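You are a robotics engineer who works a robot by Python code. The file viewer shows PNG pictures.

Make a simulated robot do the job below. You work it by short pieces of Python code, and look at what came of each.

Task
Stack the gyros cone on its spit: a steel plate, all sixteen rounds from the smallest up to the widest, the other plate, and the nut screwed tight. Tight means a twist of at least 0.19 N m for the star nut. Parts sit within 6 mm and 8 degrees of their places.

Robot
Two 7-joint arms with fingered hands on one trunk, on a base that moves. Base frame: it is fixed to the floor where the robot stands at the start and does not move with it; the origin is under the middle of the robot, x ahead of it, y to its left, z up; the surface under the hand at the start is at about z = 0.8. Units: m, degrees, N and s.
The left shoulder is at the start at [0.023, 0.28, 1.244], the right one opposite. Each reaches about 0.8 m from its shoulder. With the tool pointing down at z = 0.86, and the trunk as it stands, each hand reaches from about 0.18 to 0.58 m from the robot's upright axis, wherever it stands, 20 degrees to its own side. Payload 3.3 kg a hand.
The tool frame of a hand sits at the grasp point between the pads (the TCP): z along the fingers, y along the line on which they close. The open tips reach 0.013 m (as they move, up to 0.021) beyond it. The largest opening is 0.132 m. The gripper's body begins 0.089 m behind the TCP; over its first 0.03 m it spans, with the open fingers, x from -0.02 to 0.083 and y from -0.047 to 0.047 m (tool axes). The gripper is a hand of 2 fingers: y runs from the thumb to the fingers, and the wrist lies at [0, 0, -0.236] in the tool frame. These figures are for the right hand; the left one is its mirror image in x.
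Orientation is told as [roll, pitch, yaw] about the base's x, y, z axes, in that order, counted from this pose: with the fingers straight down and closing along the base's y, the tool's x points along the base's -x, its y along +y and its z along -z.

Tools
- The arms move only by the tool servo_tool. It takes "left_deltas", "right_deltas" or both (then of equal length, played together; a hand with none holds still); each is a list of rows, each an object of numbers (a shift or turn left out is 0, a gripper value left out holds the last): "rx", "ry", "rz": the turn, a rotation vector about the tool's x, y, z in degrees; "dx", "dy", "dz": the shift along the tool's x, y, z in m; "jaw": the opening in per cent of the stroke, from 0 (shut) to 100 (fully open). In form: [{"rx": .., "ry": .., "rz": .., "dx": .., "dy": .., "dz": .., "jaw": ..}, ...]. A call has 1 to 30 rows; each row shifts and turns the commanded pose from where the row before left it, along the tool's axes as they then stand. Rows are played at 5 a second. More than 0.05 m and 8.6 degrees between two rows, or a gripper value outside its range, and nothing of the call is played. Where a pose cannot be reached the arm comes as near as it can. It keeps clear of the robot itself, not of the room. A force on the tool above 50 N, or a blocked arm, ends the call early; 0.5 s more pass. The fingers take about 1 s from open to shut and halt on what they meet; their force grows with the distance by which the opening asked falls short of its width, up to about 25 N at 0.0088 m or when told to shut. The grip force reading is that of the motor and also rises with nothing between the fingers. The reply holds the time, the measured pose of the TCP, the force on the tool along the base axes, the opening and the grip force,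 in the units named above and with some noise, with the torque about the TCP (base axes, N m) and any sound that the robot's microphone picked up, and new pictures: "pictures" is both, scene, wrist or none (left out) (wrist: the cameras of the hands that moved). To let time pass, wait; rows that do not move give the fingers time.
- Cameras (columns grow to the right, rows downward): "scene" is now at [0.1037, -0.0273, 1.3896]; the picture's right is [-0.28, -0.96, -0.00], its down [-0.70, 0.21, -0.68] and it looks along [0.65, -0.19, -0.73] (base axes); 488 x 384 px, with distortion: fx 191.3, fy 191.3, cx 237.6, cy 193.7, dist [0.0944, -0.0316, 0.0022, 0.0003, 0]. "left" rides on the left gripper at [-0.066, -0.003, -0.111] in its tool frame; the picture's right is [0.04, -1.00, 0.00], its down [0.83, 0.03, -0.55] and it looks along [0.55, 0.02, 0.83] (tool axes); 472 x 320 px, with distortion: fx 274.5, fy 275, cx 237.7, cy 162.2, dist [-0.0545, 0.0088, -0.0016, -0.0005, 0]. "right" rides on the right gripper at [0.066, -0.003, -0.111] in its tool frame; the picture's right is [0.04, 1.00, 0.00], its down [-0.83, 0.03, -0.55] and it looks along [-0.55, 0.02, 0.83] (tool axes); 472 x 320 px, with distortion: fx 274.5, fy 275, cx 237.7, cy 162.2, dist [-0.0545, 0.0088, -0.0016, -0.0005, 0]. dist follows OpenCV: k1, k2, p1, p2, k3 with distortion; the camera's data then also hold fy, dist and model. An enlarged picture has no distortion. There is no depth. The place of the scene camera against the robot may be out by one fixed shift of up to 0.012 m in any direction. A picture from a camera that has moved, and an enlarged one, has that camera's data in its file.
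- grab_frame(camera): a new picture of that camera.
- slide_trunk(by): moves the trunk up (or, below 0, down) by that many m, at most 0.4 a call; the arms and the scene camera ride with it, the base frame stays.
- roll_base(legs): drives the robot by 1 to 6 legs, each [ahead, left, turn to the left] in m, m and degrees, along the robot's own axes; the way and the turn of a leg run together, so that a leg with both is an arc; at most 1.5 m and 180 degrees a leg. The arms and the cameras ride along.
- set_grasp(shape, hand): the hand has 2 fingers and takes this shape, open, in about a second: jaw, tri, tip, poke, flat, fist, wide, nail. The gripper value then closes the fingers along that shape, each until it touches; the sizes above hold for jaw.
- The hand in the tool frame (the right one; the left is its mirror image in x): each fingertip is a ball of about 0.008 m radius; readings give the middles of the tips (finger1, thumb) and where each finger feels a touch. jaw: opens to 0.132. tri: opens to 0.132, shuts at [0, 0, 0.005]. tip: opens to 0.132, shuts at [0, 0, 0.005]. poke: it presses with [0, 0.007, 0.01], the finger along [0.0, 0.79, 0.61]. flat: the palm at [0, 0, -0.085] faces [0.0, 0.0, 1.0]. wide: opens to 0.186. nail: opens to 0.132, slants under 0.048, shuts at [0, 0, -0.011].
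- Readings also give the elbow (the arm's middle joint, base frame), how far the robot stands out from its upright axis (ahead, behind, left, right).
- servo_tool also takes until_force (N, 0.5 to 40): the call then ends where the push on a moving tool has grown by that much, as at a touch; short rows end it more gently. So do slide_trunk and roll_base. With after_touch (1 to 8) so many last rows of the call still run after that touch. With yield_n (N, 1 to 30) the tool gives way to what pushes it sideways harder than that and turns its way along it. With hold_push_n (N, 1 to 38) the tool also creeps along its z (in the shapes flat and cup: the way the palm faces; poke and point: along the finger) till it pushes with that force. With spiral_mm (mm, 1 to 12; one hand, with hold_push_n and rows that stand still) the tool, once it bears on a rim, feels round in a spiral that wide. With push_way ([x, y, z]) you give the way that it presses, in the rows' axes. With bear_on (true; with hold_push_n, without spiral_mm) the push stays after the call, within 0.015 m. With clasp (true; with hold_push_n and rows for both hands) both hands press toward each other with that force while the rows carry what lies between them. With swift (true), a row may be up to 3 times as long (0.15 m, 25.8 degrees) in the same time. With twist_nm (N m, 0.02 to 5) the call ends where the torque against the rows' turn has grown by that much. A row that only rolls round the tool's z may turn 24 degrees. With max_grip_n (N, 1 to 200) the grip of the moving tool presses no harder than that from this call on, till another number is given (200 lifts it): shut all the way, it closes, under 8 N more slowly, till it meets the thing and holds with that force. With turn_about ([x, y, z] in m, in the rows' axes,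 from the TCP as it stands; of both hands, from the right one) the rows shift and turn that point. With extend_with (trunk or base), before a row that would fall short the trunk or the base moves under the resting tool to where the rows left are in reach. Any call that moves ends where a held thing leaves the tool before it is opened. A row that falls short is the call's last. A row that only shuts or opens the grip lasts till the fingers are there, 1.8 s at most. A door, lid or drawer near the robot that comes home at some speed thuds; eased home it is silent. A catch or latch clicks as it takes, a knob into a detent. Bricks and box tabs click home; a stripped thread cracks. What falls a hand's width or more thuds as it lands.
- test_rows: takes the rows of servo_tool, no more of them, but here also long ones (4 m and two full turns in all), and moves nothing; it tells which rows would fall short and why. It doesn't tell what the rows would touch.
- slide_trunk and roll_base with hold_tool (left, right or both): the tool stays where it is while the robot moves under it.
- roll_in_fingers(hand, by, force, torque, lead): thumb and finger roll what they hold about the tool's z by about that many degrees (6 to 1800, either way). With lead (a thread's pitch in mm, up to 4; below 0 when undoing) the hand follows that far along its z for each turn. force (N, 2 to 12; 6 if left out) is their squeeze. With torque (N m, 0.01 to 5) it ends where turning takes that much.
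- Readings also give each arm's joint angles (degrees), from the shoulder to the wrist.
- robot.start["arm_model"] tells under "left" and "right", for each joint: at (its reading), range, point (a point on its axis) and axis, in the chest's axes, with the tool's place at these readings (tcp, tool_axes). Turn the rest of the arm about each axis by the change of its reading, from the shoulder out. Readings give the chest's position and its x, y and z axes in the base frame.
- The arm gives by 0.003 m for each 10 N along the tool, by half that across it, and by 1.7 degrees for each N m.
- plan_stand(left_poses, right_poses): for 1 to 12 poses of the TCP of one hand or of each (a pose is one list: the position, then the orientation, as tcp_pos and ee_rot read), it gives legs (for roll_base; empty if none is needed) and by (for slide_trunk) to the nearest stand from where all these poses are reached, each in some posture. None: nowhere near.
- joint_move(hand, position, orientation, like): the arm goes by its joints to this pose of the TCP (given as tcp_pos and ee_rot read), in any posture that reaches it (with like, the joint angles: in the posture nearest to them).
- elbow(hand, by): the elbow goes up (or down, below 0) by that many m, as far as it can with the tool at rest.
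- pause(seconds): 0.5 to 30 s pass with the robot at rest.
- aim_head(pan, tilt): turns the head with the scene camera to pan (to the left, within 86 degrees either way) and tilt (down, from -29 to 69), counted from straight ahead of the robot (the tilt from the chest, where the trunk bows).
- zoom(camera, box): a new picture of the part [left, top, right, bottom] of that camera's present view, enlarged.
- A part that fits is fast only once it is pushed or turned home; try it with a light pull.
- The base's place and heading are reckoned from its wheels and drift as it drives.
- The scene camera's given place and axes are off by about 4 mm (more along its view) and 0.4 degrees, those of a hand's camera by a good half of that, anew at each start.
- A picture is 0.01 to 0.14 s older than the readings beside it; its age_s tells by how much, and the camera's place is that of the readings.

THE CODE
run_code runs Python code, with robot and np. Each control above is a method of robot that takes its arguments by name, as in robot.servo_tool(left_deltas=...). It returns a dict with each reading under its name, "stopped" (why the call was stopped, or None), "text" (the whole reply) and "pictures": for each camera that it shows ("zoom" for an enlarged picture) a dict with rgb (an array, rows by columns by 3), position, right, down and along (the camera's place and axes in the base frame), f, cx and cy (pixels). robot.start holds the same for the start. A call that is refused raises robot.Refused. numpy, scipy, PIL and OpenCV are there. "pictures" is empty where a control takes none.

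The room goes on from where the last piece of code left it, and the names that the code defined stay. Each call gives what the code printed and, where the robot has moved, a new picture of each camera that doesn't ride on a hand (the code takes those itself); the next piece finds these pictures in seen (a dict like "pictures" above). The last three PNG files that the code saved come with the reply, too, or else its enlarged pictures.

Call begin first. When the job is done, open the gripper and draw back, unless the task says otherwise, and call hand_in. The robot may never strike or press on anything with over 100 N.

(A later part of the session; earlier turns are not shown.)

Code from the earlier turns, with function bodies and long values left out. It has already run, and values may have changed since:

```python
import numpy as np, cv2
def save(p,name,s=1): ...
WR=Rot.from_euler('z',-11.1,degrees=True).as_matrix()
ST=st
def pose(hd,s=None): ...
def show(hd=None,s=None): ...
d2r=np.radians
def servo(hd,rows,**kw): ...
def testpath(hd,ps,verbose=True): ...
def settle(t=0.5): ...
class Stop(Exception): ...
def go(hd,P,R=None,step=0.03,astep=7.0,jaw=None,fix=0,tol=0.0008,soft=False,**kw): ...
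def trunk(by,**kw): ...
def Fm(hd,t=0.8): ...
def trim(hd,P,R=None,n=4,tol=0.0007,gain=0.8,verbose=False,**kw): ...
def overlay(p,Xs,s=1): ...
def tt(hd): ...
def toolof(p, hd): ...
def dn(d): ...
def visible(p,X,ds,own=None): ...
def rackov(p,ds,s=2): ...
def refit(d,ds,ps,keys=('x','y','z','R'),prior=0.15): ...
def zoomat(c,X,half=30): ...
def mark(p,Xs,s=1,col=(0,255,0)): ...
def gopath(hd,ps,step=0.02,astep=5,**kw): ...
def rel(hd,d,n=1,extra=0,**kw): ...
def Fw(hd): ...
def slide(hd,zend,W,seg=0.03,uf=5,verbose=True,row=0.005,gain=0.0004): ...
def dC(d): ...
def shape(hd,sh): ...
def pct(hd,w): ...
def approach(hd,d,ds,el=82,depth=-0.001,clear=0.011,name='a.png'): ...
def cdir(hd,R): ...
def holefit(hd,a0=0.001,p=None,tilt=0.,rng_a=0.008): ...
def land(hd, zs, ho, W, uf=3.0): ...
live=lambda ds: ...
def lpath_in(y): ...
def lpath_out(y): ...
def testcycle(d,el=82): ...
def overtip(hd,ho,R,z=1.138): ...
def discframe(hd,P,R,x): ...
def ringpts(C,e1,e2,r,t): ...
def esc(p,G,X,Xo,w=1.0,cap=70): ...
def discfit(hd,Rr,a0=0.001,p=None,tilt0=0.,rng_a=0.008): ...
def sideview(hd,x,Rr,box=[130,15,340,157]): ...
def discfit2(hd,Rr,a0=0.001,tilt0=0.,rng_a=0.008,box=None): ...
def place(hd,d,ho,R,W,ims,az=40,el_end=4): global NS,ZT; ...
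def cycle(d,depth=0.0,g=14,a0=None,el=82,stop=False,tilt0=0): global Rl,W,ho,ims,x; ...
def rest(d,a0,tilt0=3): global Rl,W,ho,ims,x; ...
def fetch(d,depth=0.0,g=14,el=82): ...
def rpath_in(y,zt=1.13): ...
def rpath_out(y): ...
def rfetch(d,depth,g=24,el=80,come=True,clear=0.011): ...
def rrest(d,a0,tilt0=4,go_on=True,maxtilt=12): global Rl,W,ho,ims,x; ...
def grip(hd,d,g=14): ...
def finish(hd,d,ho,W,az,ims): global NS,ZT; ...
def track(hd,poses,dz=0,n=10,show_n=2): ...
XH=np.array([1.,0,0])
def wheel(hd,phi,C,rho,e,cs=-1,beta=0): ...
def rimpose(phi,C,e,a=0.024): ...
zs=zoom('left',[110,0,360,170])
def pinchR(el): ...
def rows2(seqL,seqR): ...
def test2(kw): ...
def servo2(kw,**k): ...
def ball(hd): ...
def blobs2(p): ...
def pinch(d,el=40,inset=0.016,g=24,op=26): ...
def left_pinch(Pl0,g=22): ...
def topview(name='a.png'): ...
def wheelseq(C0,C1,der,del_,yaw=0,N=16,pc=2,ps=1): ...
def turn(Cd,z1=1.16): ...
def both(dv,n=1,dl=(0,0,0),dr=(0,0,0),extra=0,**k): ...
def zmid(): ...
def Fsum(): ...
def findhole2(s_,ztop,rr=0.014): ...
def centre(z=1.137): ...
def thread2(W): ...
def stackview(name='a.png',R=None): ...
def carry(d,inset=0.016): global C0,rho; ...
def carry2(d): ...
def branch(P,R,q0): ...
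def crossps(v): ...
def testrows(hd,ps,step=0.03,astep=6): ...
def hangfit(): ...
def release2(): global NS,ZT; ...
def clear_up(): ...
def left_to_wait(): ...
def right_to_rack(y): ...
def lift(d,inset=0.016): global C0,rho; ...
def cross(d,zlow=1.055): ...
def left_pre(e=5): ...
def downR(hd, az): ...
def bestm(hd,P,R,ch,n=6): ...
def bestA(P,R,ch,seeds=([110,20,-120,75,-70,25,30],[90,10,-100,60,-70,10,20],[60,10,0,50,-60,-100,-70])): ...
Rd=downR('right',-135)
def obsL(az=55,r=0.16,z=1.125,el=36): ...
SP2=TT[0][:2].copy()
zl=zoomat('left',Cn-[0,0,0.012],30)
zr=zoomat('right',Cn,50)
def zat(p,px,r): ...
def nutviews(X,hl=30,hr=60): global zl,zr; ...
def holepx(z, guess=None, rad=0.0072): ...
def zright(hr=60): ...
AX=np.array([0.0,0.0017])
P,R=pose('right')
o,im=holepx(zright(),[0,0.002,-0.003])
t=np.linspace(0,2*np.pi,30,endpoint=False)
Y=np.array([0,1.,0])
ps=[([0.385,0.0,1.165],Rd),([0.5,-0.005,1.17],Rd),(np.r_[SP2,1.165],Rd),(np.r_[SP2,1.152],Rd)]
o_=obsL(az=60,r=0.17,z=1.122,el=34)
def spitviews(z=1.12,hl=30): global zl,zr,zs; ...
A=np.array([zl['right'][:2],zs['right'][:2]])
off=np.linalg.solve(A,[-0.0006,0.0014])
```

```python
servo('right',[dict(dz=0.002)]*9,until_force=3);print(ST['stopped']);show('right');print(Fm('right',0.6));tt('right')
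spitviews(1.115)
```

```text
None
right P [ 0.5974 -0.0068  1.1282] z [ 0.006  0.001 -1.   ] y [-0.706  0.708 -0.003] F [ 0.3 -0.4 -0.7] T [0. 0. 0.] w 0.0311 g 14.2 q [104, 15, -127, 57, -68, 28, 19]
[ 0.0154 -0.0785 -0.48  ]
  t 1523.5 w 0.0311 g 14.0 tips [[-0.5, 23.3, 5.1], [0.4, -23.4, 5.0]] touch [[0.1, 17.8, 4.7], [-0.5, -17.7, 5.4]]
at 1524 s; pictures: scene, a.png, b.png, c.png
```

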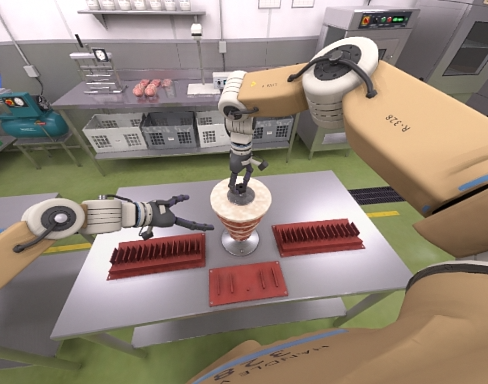

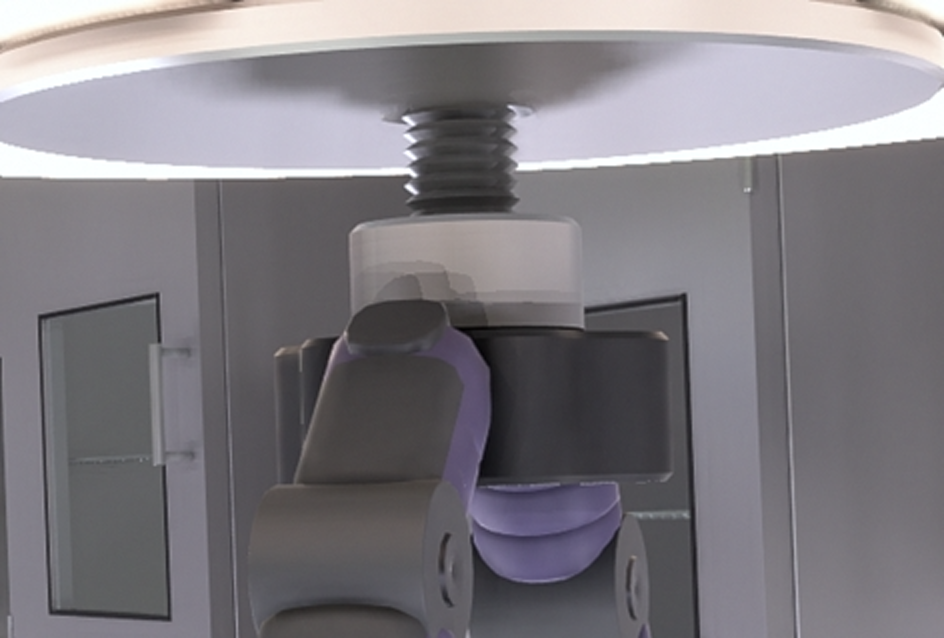

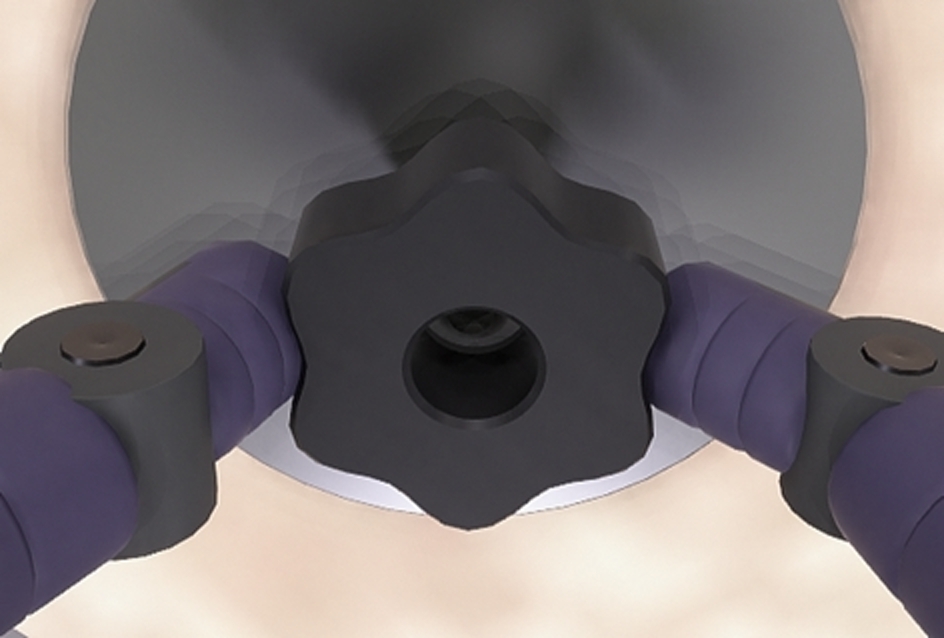

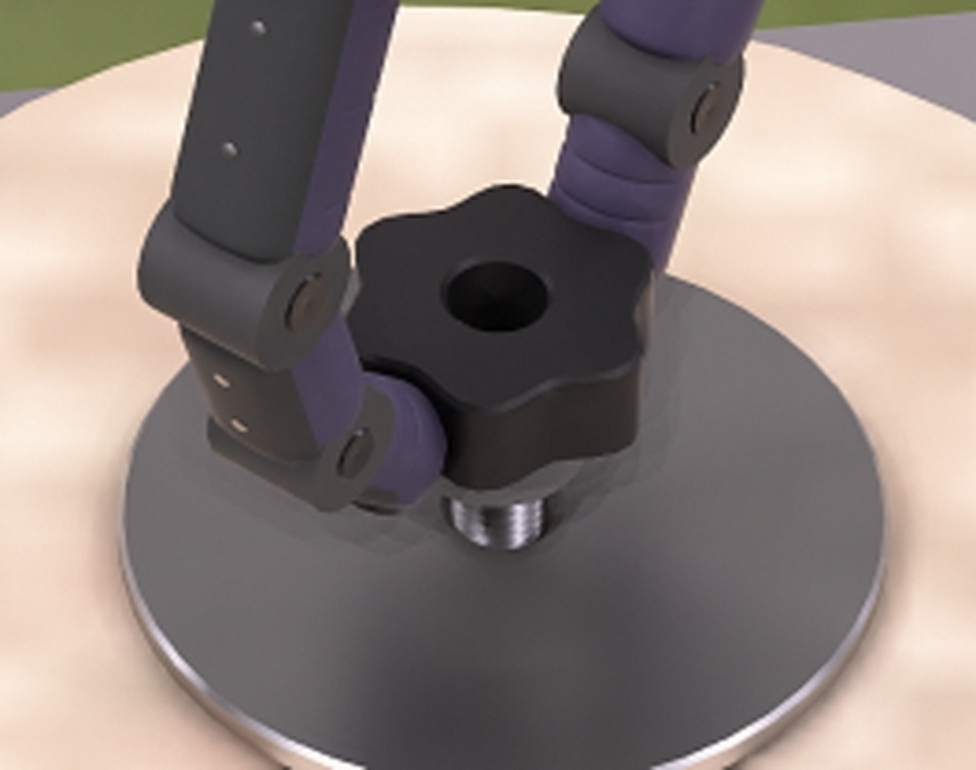

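```python
servo('right',[dict(dz=0.001)]*12,until_force=3);print(ST['stopped']);show('right');print(Fm('right',0.6));tt('right')
spitviews(1.11)
```

```text
stopped in row 7 (right hand): the force on the tool changed by as much as was asked; the commanded pose now lies on the row's line, as far along as the tool got
right P [ 0.5979 -0.0063  1.1245] z [ 0.006  0.001 -1.   ] y [-0.706  0.708 -0.003] F [ 0.7 -1.4  0.2] T [-0.04  0.03  0.02] w 0.0312 g 14.3 q [103, 15, -127, 57, -67, 28, 19]
STOPPED stopped in row 7 (right hand): the force on the tool changed by as much as was asked; the commanded pose now lies on the row's line, as far along as the tool got
[ 0.4478 -0.8802 -0.47  ]
  t 1525.9 w 0.0312 g 14.1 tips [[-0.5, 23.3, 5.1], [0.4, -23.4, 5.0]] touch [[0.2, 18.2, 5.9], [-0.4, -17.8, 5.2]]
at 1526 s; pictures: scene, a.png, b.png, c.png
```

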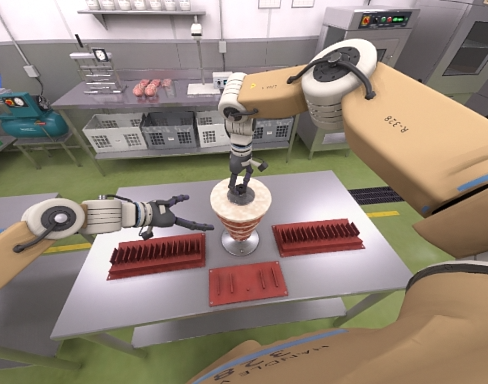

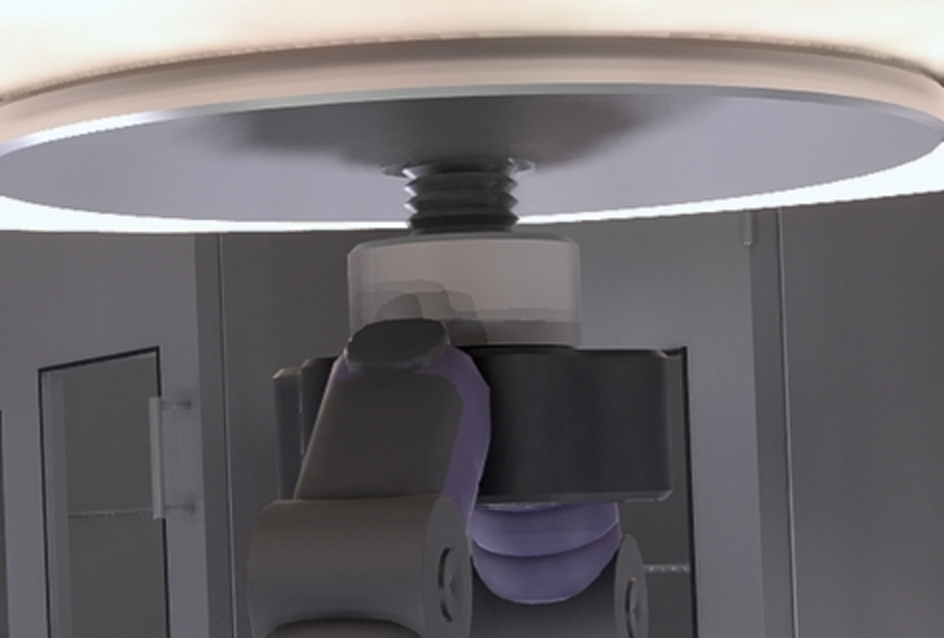

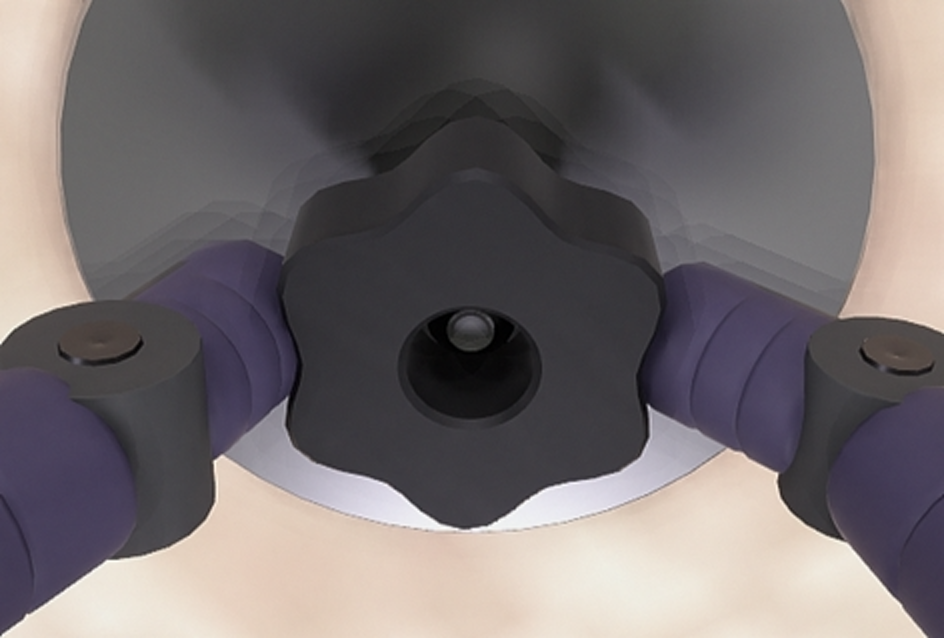

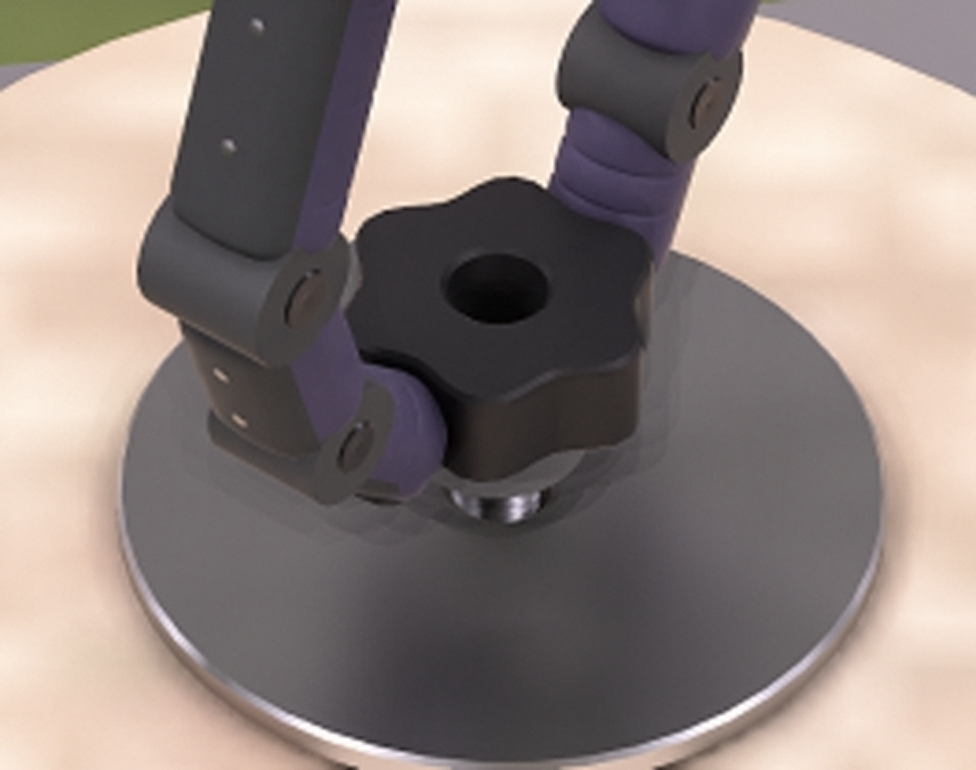

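```python
def st1(tag=''):
    P,R=pose('right');T=WR.T@np.array(ST['right_ft_torque']);print(tag,'z %.4f'%P[2],P[:2],'F',Fw('right').round(1),'T',T.round(2),'w',ST['right_gripper_width'],'g',ST['right_grip_force'],'j7',round(ST['right_joint angles'][6]),(ST['stopped'] or '')[:110],[l for l in ST['text'].split('\n') if any(k in l.lower() for k in('sound','click','crack','thud','microphone'))])
for k in range(3):
    servo('right',[dict(rz=-10)]*5,hold_push_n=3,twist_nm=0.15);st1('back')
    if ST['stopped']: break
print(ST['text'][:1500])
spitviews(1.11)
```

```text
back z 1.1243 [ 0.5975 -0.0064] F [-0.1 -1.5 -0.5] T [-0.01 -0.03  0.03] w 0.0314 g 13.9 j7 12 stopped in row 3 (right hand): the torque grew by the amount asked; the commanded pose is now the measured one []
time: 1526.9
left_tcp_pos: [0.5473, -0.0874, 1.1241]
left_ee_rot: [-0.3, 55.8, 108.5]
left_ft_force: [1.0, 0.5, 0.3]
left_ft_torque: [0.02, 0.0, 0.03]
left_gripper_width: 0.1312
left_grip_force: 0.0
left_shape: jaw
left_fingertips: [[0.0001, 0.0741, 0.0053], [0.0006, -0.0744, 0.0053]]
left_joint angles: [64.2, 4.9, -71.0, 61.0, -44.0, 3.1, -40.9]
left_elbow: [0.2938, 0.2647, 1.3133]
right_tcp_pos: [0.6011, -0.2493, 1.1243]
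right_ee_rot: [-0.1, -0.1, 42.0]
right_ft_force: [-0.4, -1.4, -0.5]
right_ft_torque: [-0.02, -0.03, 0.03]
right_gripper_width: 0.0314
right_grip_force: 13.9
right_shape: jaw
right_fingertips: [[-0.0005, 0.0233, 0.0051], [0.0004, -0.0234, 0.005]]
right_touch: [[-0.0004, 0.018, 0.0048], [-0.0002, -0.0187, 0.0057]]
right_joint angles: [103.5, 14.8, -128.5, 57.3, -66.1, 29.1, 11.5]
right_elbow: [0.4061, -0.335, 1.4825]
right joints allow a turn about the tool's z of: [170.0, -190.0]
trunk travel left (down, up): [-0.713, 0.048]
robot x, y, heading: [0.056, -0.0504, 9.1]
stands out: [0.568, 0.311, 0.35, 0.412]
chest position: [0.0613, -0.0556, 1.4318]
chest axes: [[0.9873, 0.1591, -0.0051], [-0.1591, 0.9873, 0.0011], [0.0052, -0.0003, 1.0]]
head pan, tilt: [-27.9, 45.1]
stopped in row 3 (right hand): the torque grew by the amount asked; the commanded pose is now the measured one
at 1527 s; pictures: scene, a.png, b.png, c.png
```

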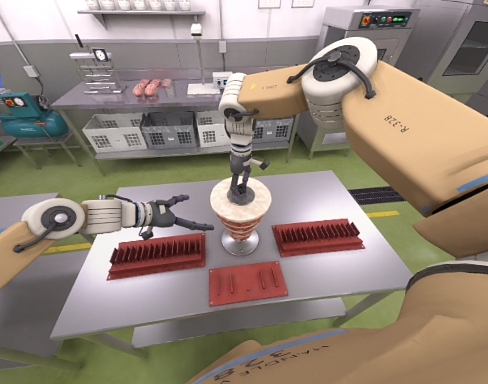

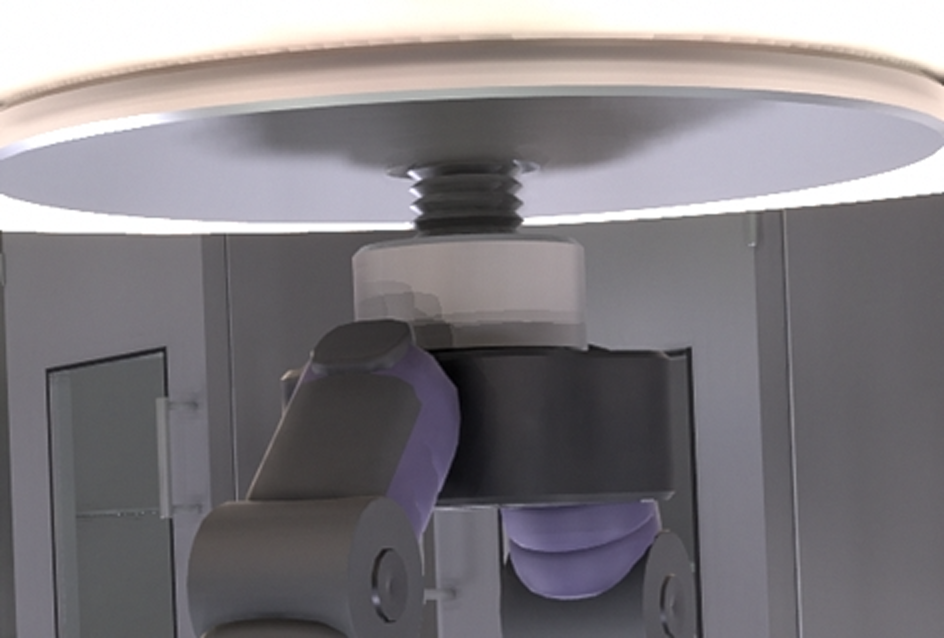

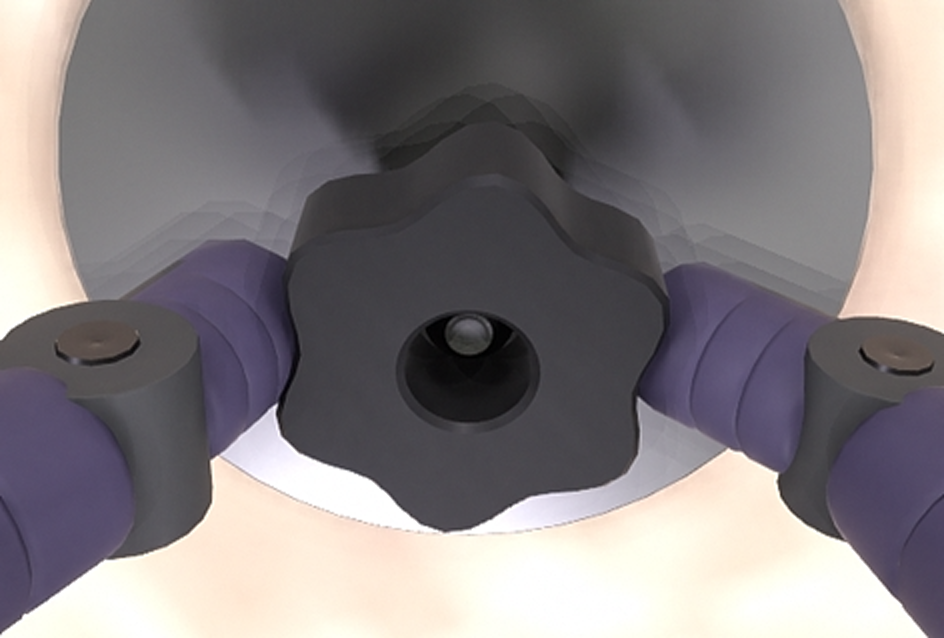

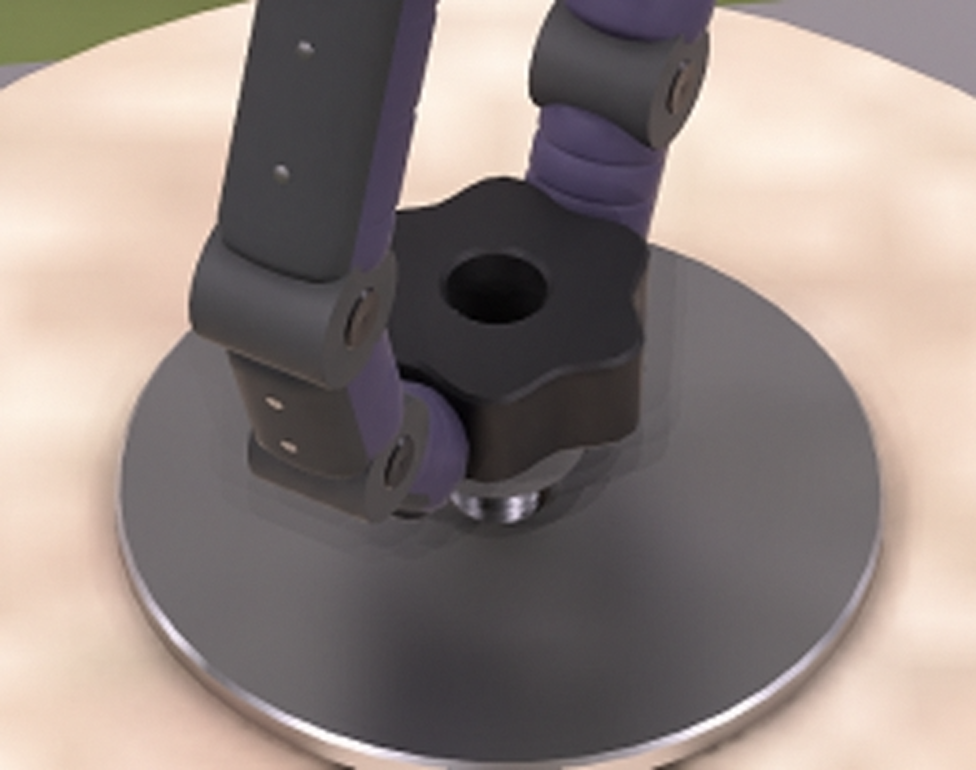

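```python
for k in range(3):
    servo('right',[dict(rz=5)]*8,hold_push_n=3,twist_nm=0.15);st1('fwd')
    if ST['stopped']: break
spitviews(1.11)
```

```text
fwd z 1.1243 [ 0.5985 -0.0063] F [-0.1 -0.   2.5] T [-0.01 -0.01  0.07] w 0.0315 g 14.0 j7 44  []
fwd z 1.1239 [ 0.5987 -0.0066] F [-0.7  0.5  3.4] T [-0.07  0.01  0.07] w 0.0315 g 13.8 j7 79  []
fwd z 1.1238 [ 0.5989 -0.0066] F [-1.7 -0.9  2.7] T [-0.04  0.04  0.04] w 0.0314 g 14.4 j7 114  []
at 1533 s; pictures: scene, a.png, b.png, c.png
```

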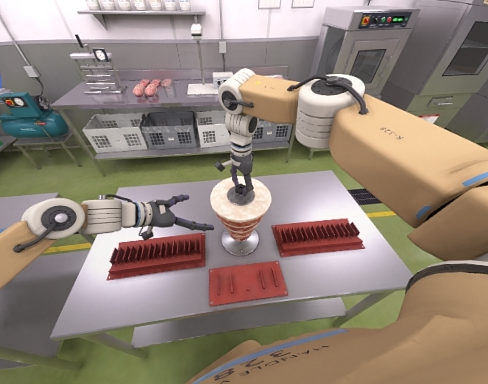

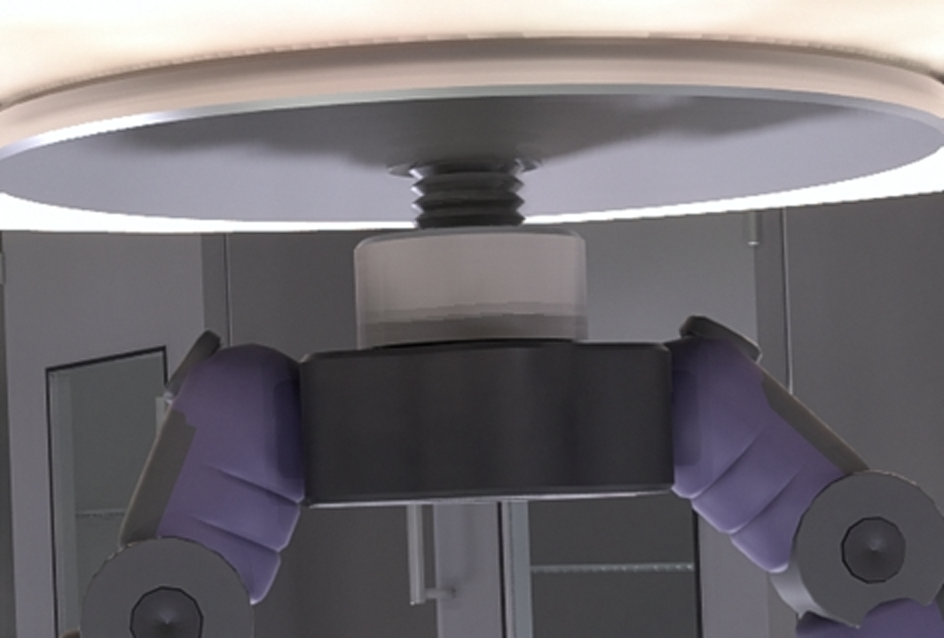

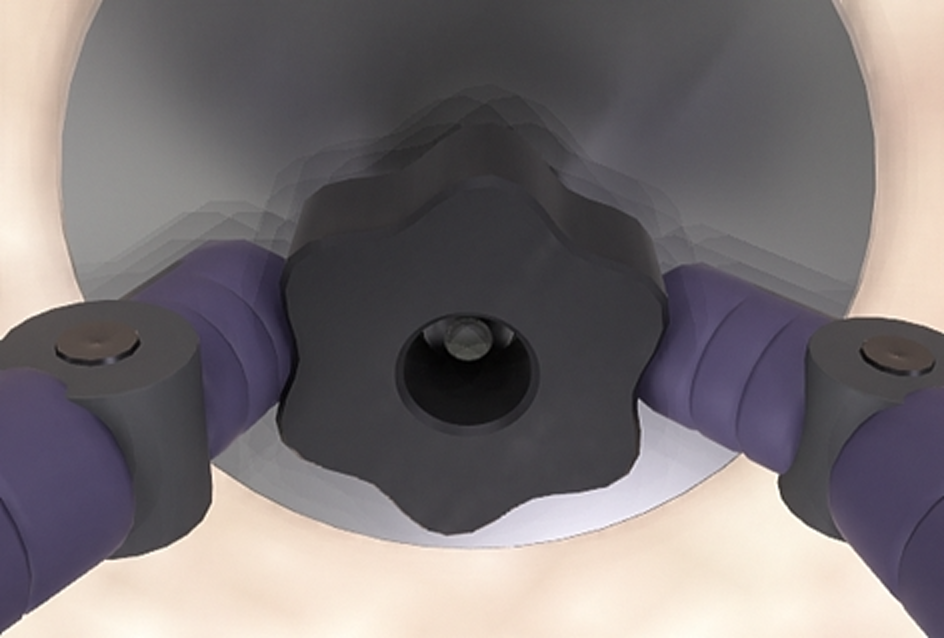

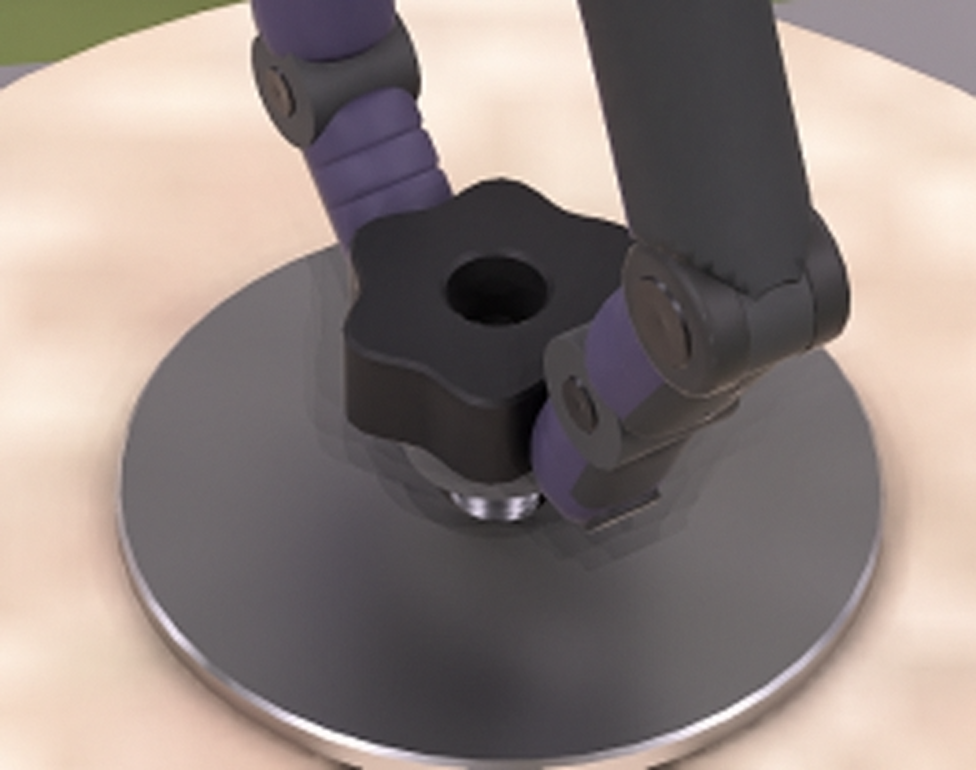

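```python
def starfit(hz=-0.003):
    z=zright(70);P,R=toolof(z,'right');G=cv2.GaussianBlur(z['rgb'].astype(np.float32),(0,0),0.7)
    o,_=holepx(z,[0,0.0017,hz]);t=np.linspace(0,2*np.pi,120,endpoint=False);t=t[(np.cos(t)<0.2)]
    def pts(ph,dr=0):
        r=0.0188+0.0019*np.cos(6*(t-ph))+dr;return P+(R@np.stack([o[0]+r*np.cos(t),o[1]+r*np.sin(t),hz+0*t])).T
    v,ph,dr=max((esc(z,G,pts(d2r(a),dr),pts(d2r(a),dr+0.001),1.2,90),a,dr) for a in np.arange(-30,30,1.0) for dr in(-0.0006,-0.0003,0,0.0003))
    t2=np.linspace(0,2*np.pi,24,endpoint=False)
    im=overlay(z,np.r_[pts(d2r(ph),dr)[::2],ringpts(P+R@np.array([o[0],o[1],hz]),R[:,0],R[:,1],o[2],t2)])
    return o[:2]-AX,ph,round(v,2),round(o[3],2),im
servo('right',[dict(rz=5)]*7,hold_push_n=3,twist_nm=0.15);st1('fwd');show('right')
servo('right',[dict(jaw=40),{}],max_grip_n=200);st1('open')
print(robot.test_rows(right_deltas=[dict(rz=-295/13)]*13)['text'].split('\n')[0][:200])
servo('right',[dict(rz=-295/13)]*13+[{}]);st1('back');show('right')
r=starfit();print(r[:4]);save(r[4],'a.png')
zl=zoomat('left',np.r_[SP2,1.11],30);save(zl['rgb'],'b.png')
```

```text
fwd z 1.1241 [ 0.5984 -0.0054] F [-2.6 -1.4  1.7] T [-0.02  0.03  0.  ] w 0.0314 g 13.8 j7 149  []
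right P [ 0.5984 -0.0054  1.1241] z [ 0.005  0.001 -1.   ] y [ 0.979 -0.203  0.005] F [-2.6 -1.4  1.7] T [-0.02  0.03  0.  ] w 0.0314 g 13.8 q [93, 15, -101, 42, -85, 10, 149]
open z 1.1224 [ 0.5979 -0.0063] F [-0.2 -0.  -0.2] T [0.03 0.04 0.  ] w 0.0529 g 0.1 j7 150  []
every row is in reach
back z 1.1236 [ 0.598  -0.0049] F [0.1 0.2 0.7] T [-0.02 -0.01  0.01] w 0.0529 g 0.1 j7 -126  []
right P [ 0.598  -0.0049  1.1236] z [ 0.003  0.004 -1.   ] y [ 0.233 -0.972 -0.003] F [0.1 0.2 0.7] T [-0.02 -0.01  0.01] w 0.0529 g 0.1 q [105, 15, -132, 59, -63, 31, -126]
(array([-0.0011,  0.0004]), np.float64(-1.0), np.float64(7.67), np.float64(4.36))
at 1540 s; pictures: scene, a.png, b.png
```

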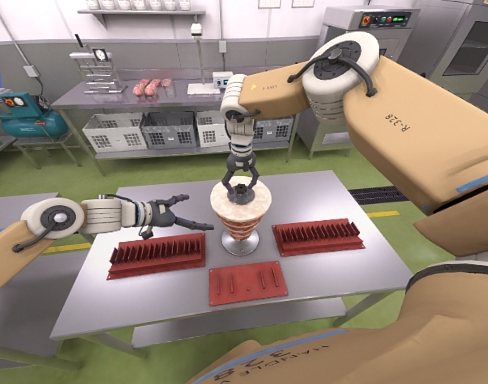

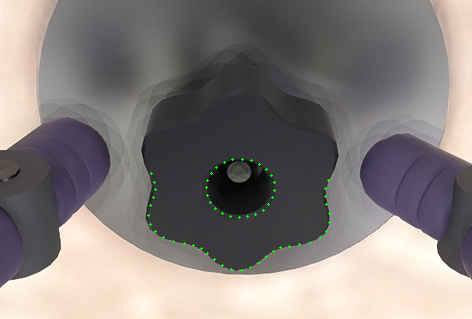

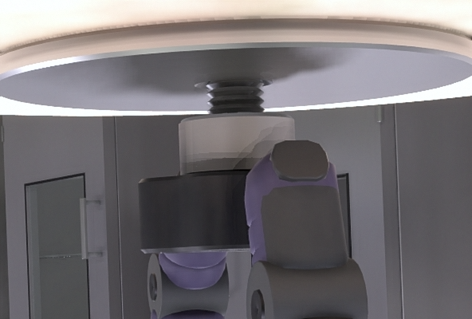

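```python
def grip(g=18):
    servo('right',[dict(jaw=29),{}],max_grip_n=g);servo('right',[dict(jaw=0),{},{}],max_grip_n=g)
    for k in range(3):
        if ST['right_grip_force']>0.9*g: break
        servo('right',[{},{},{}])
    st1('grip');tt('right')
def fwd(total=290,seg=6,row=12,tw=0.15):
    done=0
    while done<total-0.5:
        a=min(seg*row,total-done);n=int(np.ceil(a/row));F=Fw('right');P,R=pose('right');lat=R.T@np.r_[np.clip(np.where(np.abs(F[:2])>2.0,F[:2],0)*0.0001,-0.0006,0.0006),0]
        rows=[dict(rz=a/n) for _ in range(n)]
        if np.abs(lat).max()>1e-4: rows[0].update(dx=float(lat[0]),dy=float(lat[1]))
        servo('right',rows,hold_push_n=3,twist_nm=tw);st1('fwd');done+=a
        if ST['stopped']: return False
    return True
servo('right',[dict(dx=-0.0005,dy=0.0002,dz=-0.0007,rz=-1),{}]);grip();ok=fwd(290,seg=9,row=8);show('right')
zl=zoomat('left',np.r_[SP2,1.11],30);save(cv2.resize(zl['rgb'],None,fx=2,fy=2,interpolation=cv2.INTER_CUBIC),'b.png');r=starfit();print(r[:4]);save(r[4],'a.png')
```

```text
grip z 1.1237 [ 0.5977 -0.0045] F [ 0.3  0.7 -0.4] T [-0.04 -0.01 -0.04] w 0.0305 g 18.1 j7 -129  []
  t 1544.1 w 0.0305 g 18.1 tips [[-0.1, 24.0, 4.4], [0.0, -23.1, 4.0]] touch [[0.0, 19.2, 5.0], [-0.4, -16.4, 4.2]]
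fwd z 1.1217 [ 0.5981 -0.0053] F [ 1.1 -2.1  2.5] T [0.02 0.01 0.03] w 0.0307 g 18.5 j7 -68  []
fwd z 1.1229 [ 0.5989 -0.0065] F [ 0.9 -3.5  2.6] T [-0.04 -0.01  0.05] w 0.031 g 17.8 j7 -2  []
fwd z 1.1229 [ 0.599  -0.0058] F [-1.1 -4.3  3.1] T [-0.03  0.06  0.01] w 0.0311 g 18.0 j7 70  []
fwd z 1.1226 [ 0.5989 -0.0058] F [-1.3 -3.   1.7] T [-0.05  0.05  0.02] w 0.0311 g 18.0 j7 142  []
fwd z 1.1226 [ 0.5988 -0.0059] F [-1.8 -1.6  1.6] T [-0.    0.01  0.02] w 0.0311 g 18.1 j7 143  []
right P [ 0.5988 -0.0059  1.1226] z [ 0.003 -0.    -1.   ] y [ 0.995 -0.096  0.003] F [-1.8 -1.6  1.6] T [-0.    0.01  0.02] w 0.0311 g 18.1 q [93, 15, -101, 43, -85, 9, 143]
(array([-0.0011, -0.0009]), np.float64(-2.0), np.float64(7.62), np.float64(5.2))
at 1554 s; pictures: scene, b.png, a.png
```

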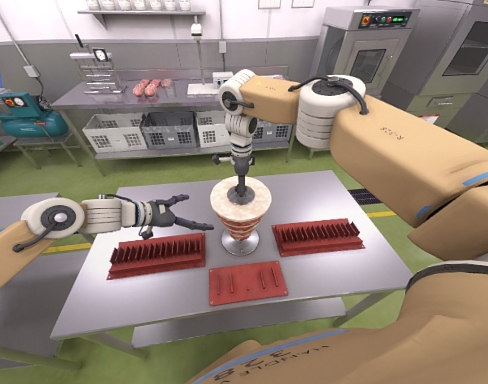

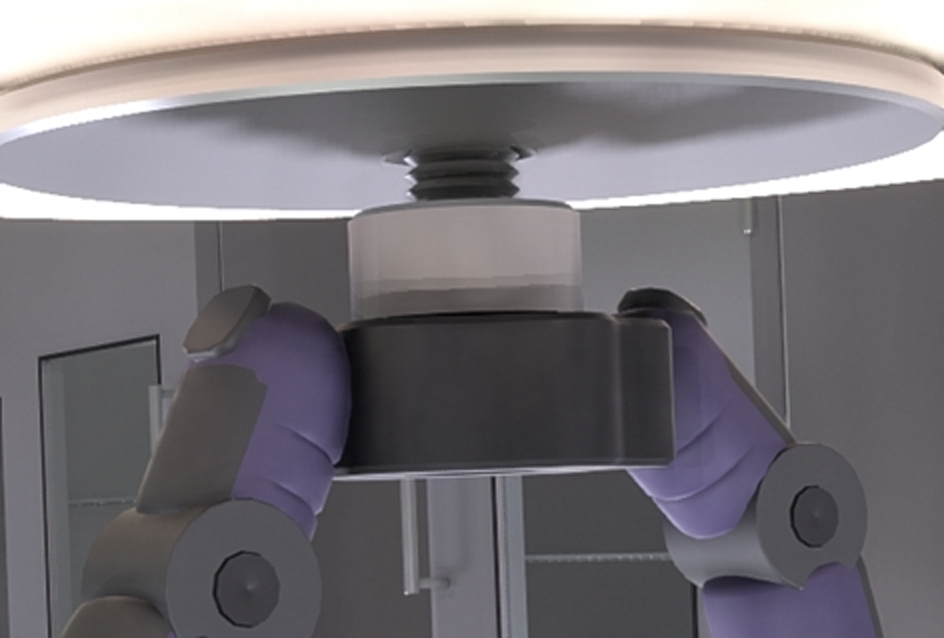

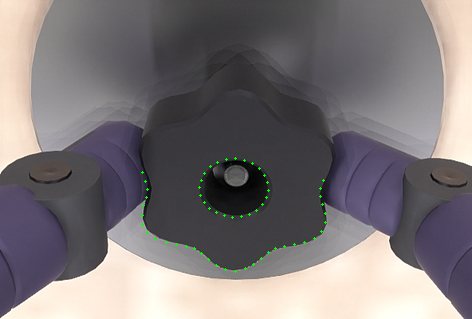

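```python
def regrip(back=300,g=18):
    servo('right',[dict(jaw=40),{}],max_grip_n=200)
    if back: 
        n=int(np.ceil(back/23));servo('right',[dict(rz=-back/n)]*n+[{}])
    st1('back');r=starfit();print(r[:4])
    if abs(r[1])>15 or np.linalg.norm(r[0])>0.003: save(r[4],'a.png');raise Stop('fit')
    servo('right',[dict(dx=float(0.5*(r[0][0]+0.0005)),dy=float(0.6*r[0][1]),dz=-0.0005,rz=float(r[1])),{}]);grip(g)
for k in range(2):
    regrip();ok=fwd(300,seg=10,row=7.5)
    if not ok: break
show('right')
zl=zoomat('left',np.r_[SP2,1.11],30);save(cv2.resize(zl['rgb'],None,fx=2,fy=2,interpolation=cv2.INTER_CUBIC),'b.png');r=starfit();print(r[:4]);save(r[4],'a.png')
```

```text
back z 1.1201 [ 0.5976 -0.0067] F [ 0.   0.8 -0.1] T [ 0.01 -0.01 -0.01] w 0.0531 g 0.1 j7 -137  []
(array([-0.001 , -0.0005]), np.float64(0.0), np.float64(6.99), np.float64(4.81))
grip z 1.1188 [ 0.5978 -0.0061] F [-0.7  0.2 -0.2] T [-0.   -0.03  0.01] w 0.0314 g 18.0 j7 -137  []
  t 1563.4 w 0.0314 g 18.0 tips [[0.5, 23.7, 4.9], [0.1, -24.5, 3.9]] touch [[-0.1, 17.5, 5.2], [-0.5, -17.6, 3.7]]
fwd z 1.1178 [ 0.5974 -0.0061] F [-0.8  2.8  1.3] T [ 0.02 -0.01  0.01] w 0.0321 g 17.8 j7 -74  []
fwd z 1.1187 [ 0.5992 -0.004 ] F [2.  2.1 4.5] T [-0.03 -0.02  0.03] w 0.0322 g 17.9 j7 -6  []
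fwd z 1.1183 [ 0.5998 -0.0061] F [ 1.9 -0.5  4.7] T [ 0.01 -0.03  0.04] w 0.0327 g 17.4 j7 69  []
fwd z 1.1183 [ 0.5985 -0.0068] F [-0.4 -3.2  1.6] T [-0.01 -0.01  0.03] w 0.0327 g 18.1 j7 143  []
back z 1.1154 [ 0.5968 -0.0067] F [-0.4  0.3 -0.2] T [ 0.   -0.01  0.  ] w 0.054 g 0.0 j7 -138  []
(array([-0.0026, -0.0004]), np.float64(6.0), np.float64(3.72), np.float64(5.17))
grip z 1.1155 [ 0.5958 -0.0064] F [-0.8  0.9  0.3] T [-0.02  0.01  0.06] w 0.031 g 17.9 j7 -133  []
  t 1582.8 w 0.031 g 17.9 tips [[-0.3, 24.0, 5.2], [-0.2, -23.3, 4.3]] touch [[-0.7, 18.9, 5.1], [1.2, -17.6, 3.7]]
fwd z 1.1140 [ 0.598  -0.0042] F [3.2 2.9 2.2] T [ 0.04 -0.04  0.05] w 0.0314 g 17.7 j7 -69  []
fwd z 1.1123 [ 0.5993 -0.0045] F [4.2 0.7 3.4] T [-0.09 -0.06  0.05] w 0.0317 g 17.4 j7 -1  []
fwd z 1.1125 [ 0.5989 -0.0072] F [ 3.3 -1.   2.8] T [-0.06  0.06  0.04] w 0.0317 g 17.6 j7 74  []
fwd z 1.1126 [ 0.5975 -0.0066] F [-1.7 -2.   3.1] T [0.01 0.11 0.06] w 0.0317 g 17.8 j7 148  []
right P [ 0.5975 -0.0066  1.1126] z [ 0.002  0.003 -1.   ] y [ 0.978 -0.208  0.002] F [-1.7 -2.   3.1] T [0.01 0.11 0.06] w 0.0317 g 17.8 q [91, 16, -98, 42, -85, 6, 148]
(array([-0.0042,  0.0004]), np.float64(-15.0), np.float64(3.46), np.float64(6.33))
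at 1593 s; pictures: scene, b.png, a.png
```

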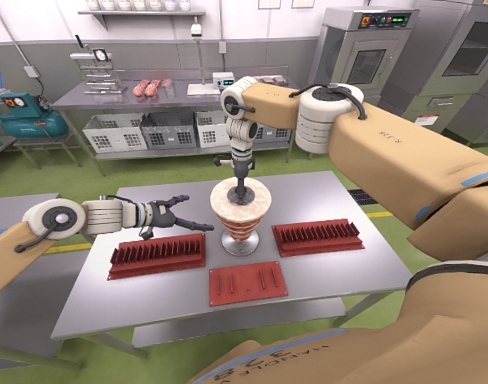

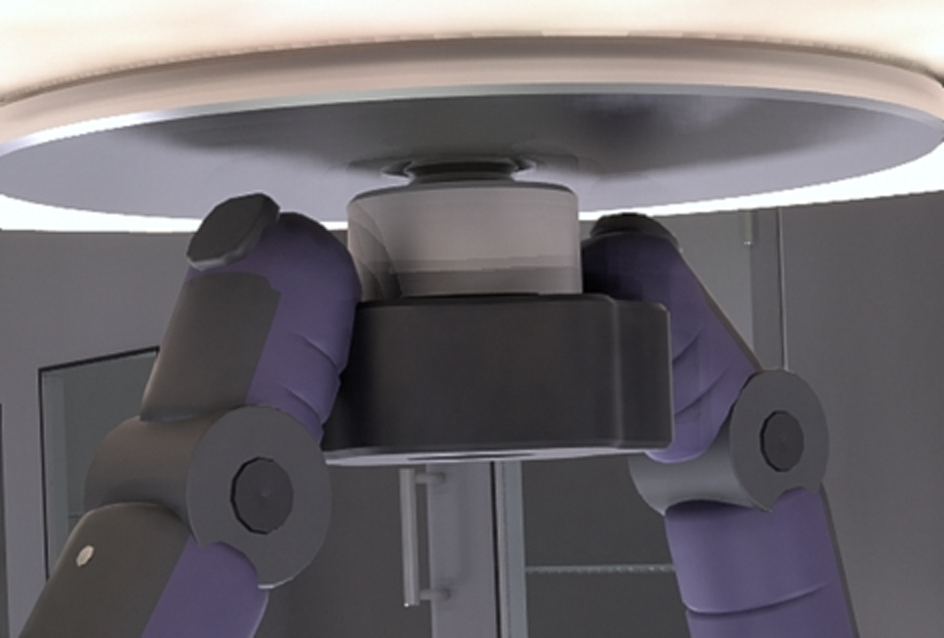

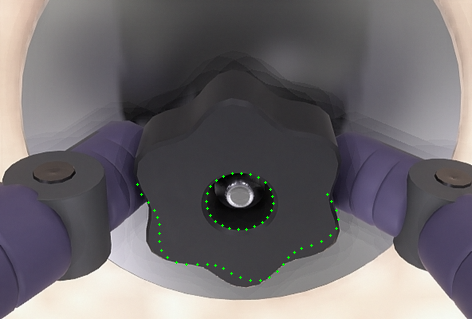

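```python
def regrip2(zt,back=300,g=20):
    servo('right',[dict(jaw=40),{}],max_grip_n=200);P,R=pose('right');rel('right',[0,0,zt-P[2]],n=2,extra=1)
    if back: 
        n=int(np.ceil(back/23));servo('right',[dict(rz=-back/n)]*n+[{}])
    st1('back');zz=np.mean([pose('right')[0][2]]+[settle(0.5) and 0 or pose('right')[0][2] for _ in range(2)])
    if abs(zz-zt)>0.001: rel('right',[0,0,zt-zz],n=1,extra=1)
    r=starfit();print(zz,r[:4]);save(r[4],'c.png')
    if abs(r[1])>15 or np.linalg.norm(r[0])>0.003 or r[2]<5: raise Stop('fit')
    servo('right',[dict(dx=float(0.6*r[0][0]),dy=float(0.6*r[0][1]),rz=float(r[1])),{}]);grip(g)
def fwd2(total=300,seg=10,row=6,tw=0.12):
    done=0
    while done<total-0.5:
        a=min(seg*row,total-done);n=int(np.ceil(a/row));F=Fw('right');P,R=pose('right');lat=R.T@np.clip(np.where(np.abs(F)>2.0,F,0)*0.0001,-0.0006,0.0006)
        rows=[dict(rz=a/n,dz=0.00175*a/n/360) for _ in range(n)]
        if np.abs(lat).max()>1e-4: rows[0].update(dx=float(lat[0]),dy=float(lat[1]),dz=rows[0]['dz']+float(lat[2]))
        servo('right',rows,twist_nm=tw);st1('fwd');done+=a
        if ST['stopped'] or ST['right_ft_torque'][2]>0.15: return False
    return True
regrip2(1.1195)
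zl=zoomat('left',np.r_[SP2,1.11],30);save(cv2.resize(zl['rgb'],None,fx=2,fy=2,interpolation=cv2.INTER_CUBIC),'b.png')
```

```text
back z 1.1201 [ 0.5979 -0.006 ] F [-0.1  0.7 -0.1] T [-0.02  0.04 -0.05] w 0.053 g 0.0 j7 -133  []
1.1200333333333334 (array([-0.0001, -0.0001]), np.float64(-6.0), np.float64(6.48), np.float64(4.13))
grip z 1.1194 [ 0.5986 -0.0052] F [1.5 2.4 0.1] T [-0.01 -0.    0.  ] w 0.0314 g 19.6 j7 -138  []
  t 1603.8 w 0.0314 g 19.6 tips [[-0.2, 23.7, 4.7], [0.0, -22.7, 3.9]] touch [[0.1, 19.2, 4.7], [-0.4, -18.3, 3.7]]
at 1604 s; pictures: scene, c.png, b.png
```

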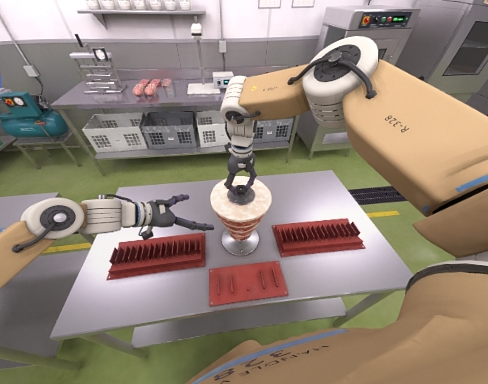

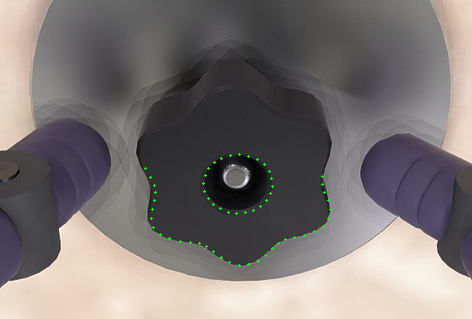

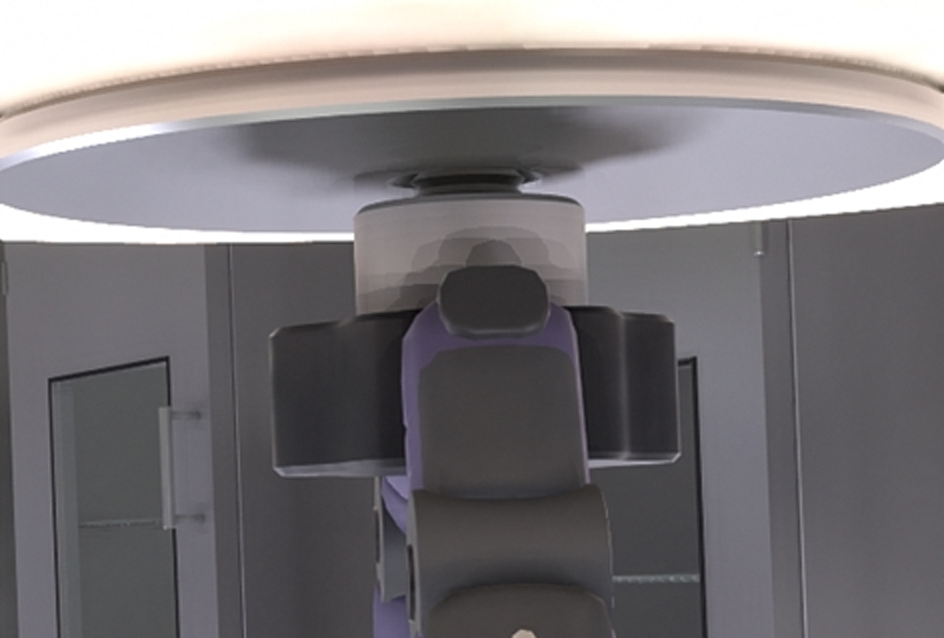

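```python
ok=fwd2(300,seg=10,row=6);print(ok);show('right')
zl=zoomat('left',np.r_[SP2,1.10],27);save(cv2.resize(zl['rgb'],None,fx=2,fy=2,interpolation=cv2.INTER_CUBIC),'b.png');r=starfit();print(r[:4]);save(r[4],'a.png')
```

```text
fwd z 1.1191 [ 0.5989 -0.0052] F [2.5 2.9 0.7] T [ 0.   -0.02  0.01] w 0.0316 g 20.8 j7 -87  []
fwd z 1.1184 [ 0.5978 -0.0051] F [ 2.6  1.1 -0.7] T [-0.04  0.    0.04] w 0.0316 g 20.7 j7 -27  []
fwd z 1.1186 [ 0.5977 -0.0055] F [ 2.5  1.4 -0.2] T [0.01 0.   0.04] w 0.0312 g 20.1 j7 32  []
fwd z 1.1183 [ 0.5976 -0.0052] F [ 0.7 -3.2 -0.6] T [-0.   -0.03  0.05] w 0.0314 g 20.3 j7 93  []
fwd z 1.1184 [ 0.5975 -0.0054] F [-1.6  0.4 -2. ] T [-0.   -0.04  0.06] w 0.0313 g 19.3 j7 149  []
True
right P [ 0.5975 -0.0054  1.1184] z [ 0.     0.002 -1.   ] y [ 0.995 -0.098  0.   ] F [-1.6  0.4 -2. ] T [-0.   -0.04  0.06] w 0.0313 g 19.3 q [96, 16, -110, 49, -79, 16, 149]
(array([-0.0006, -0.0007]), np.float64(-1.0), np.float64(6.45), np.float64(4.27))
at 1615 s; pictures: scene, b.png, a.png
```

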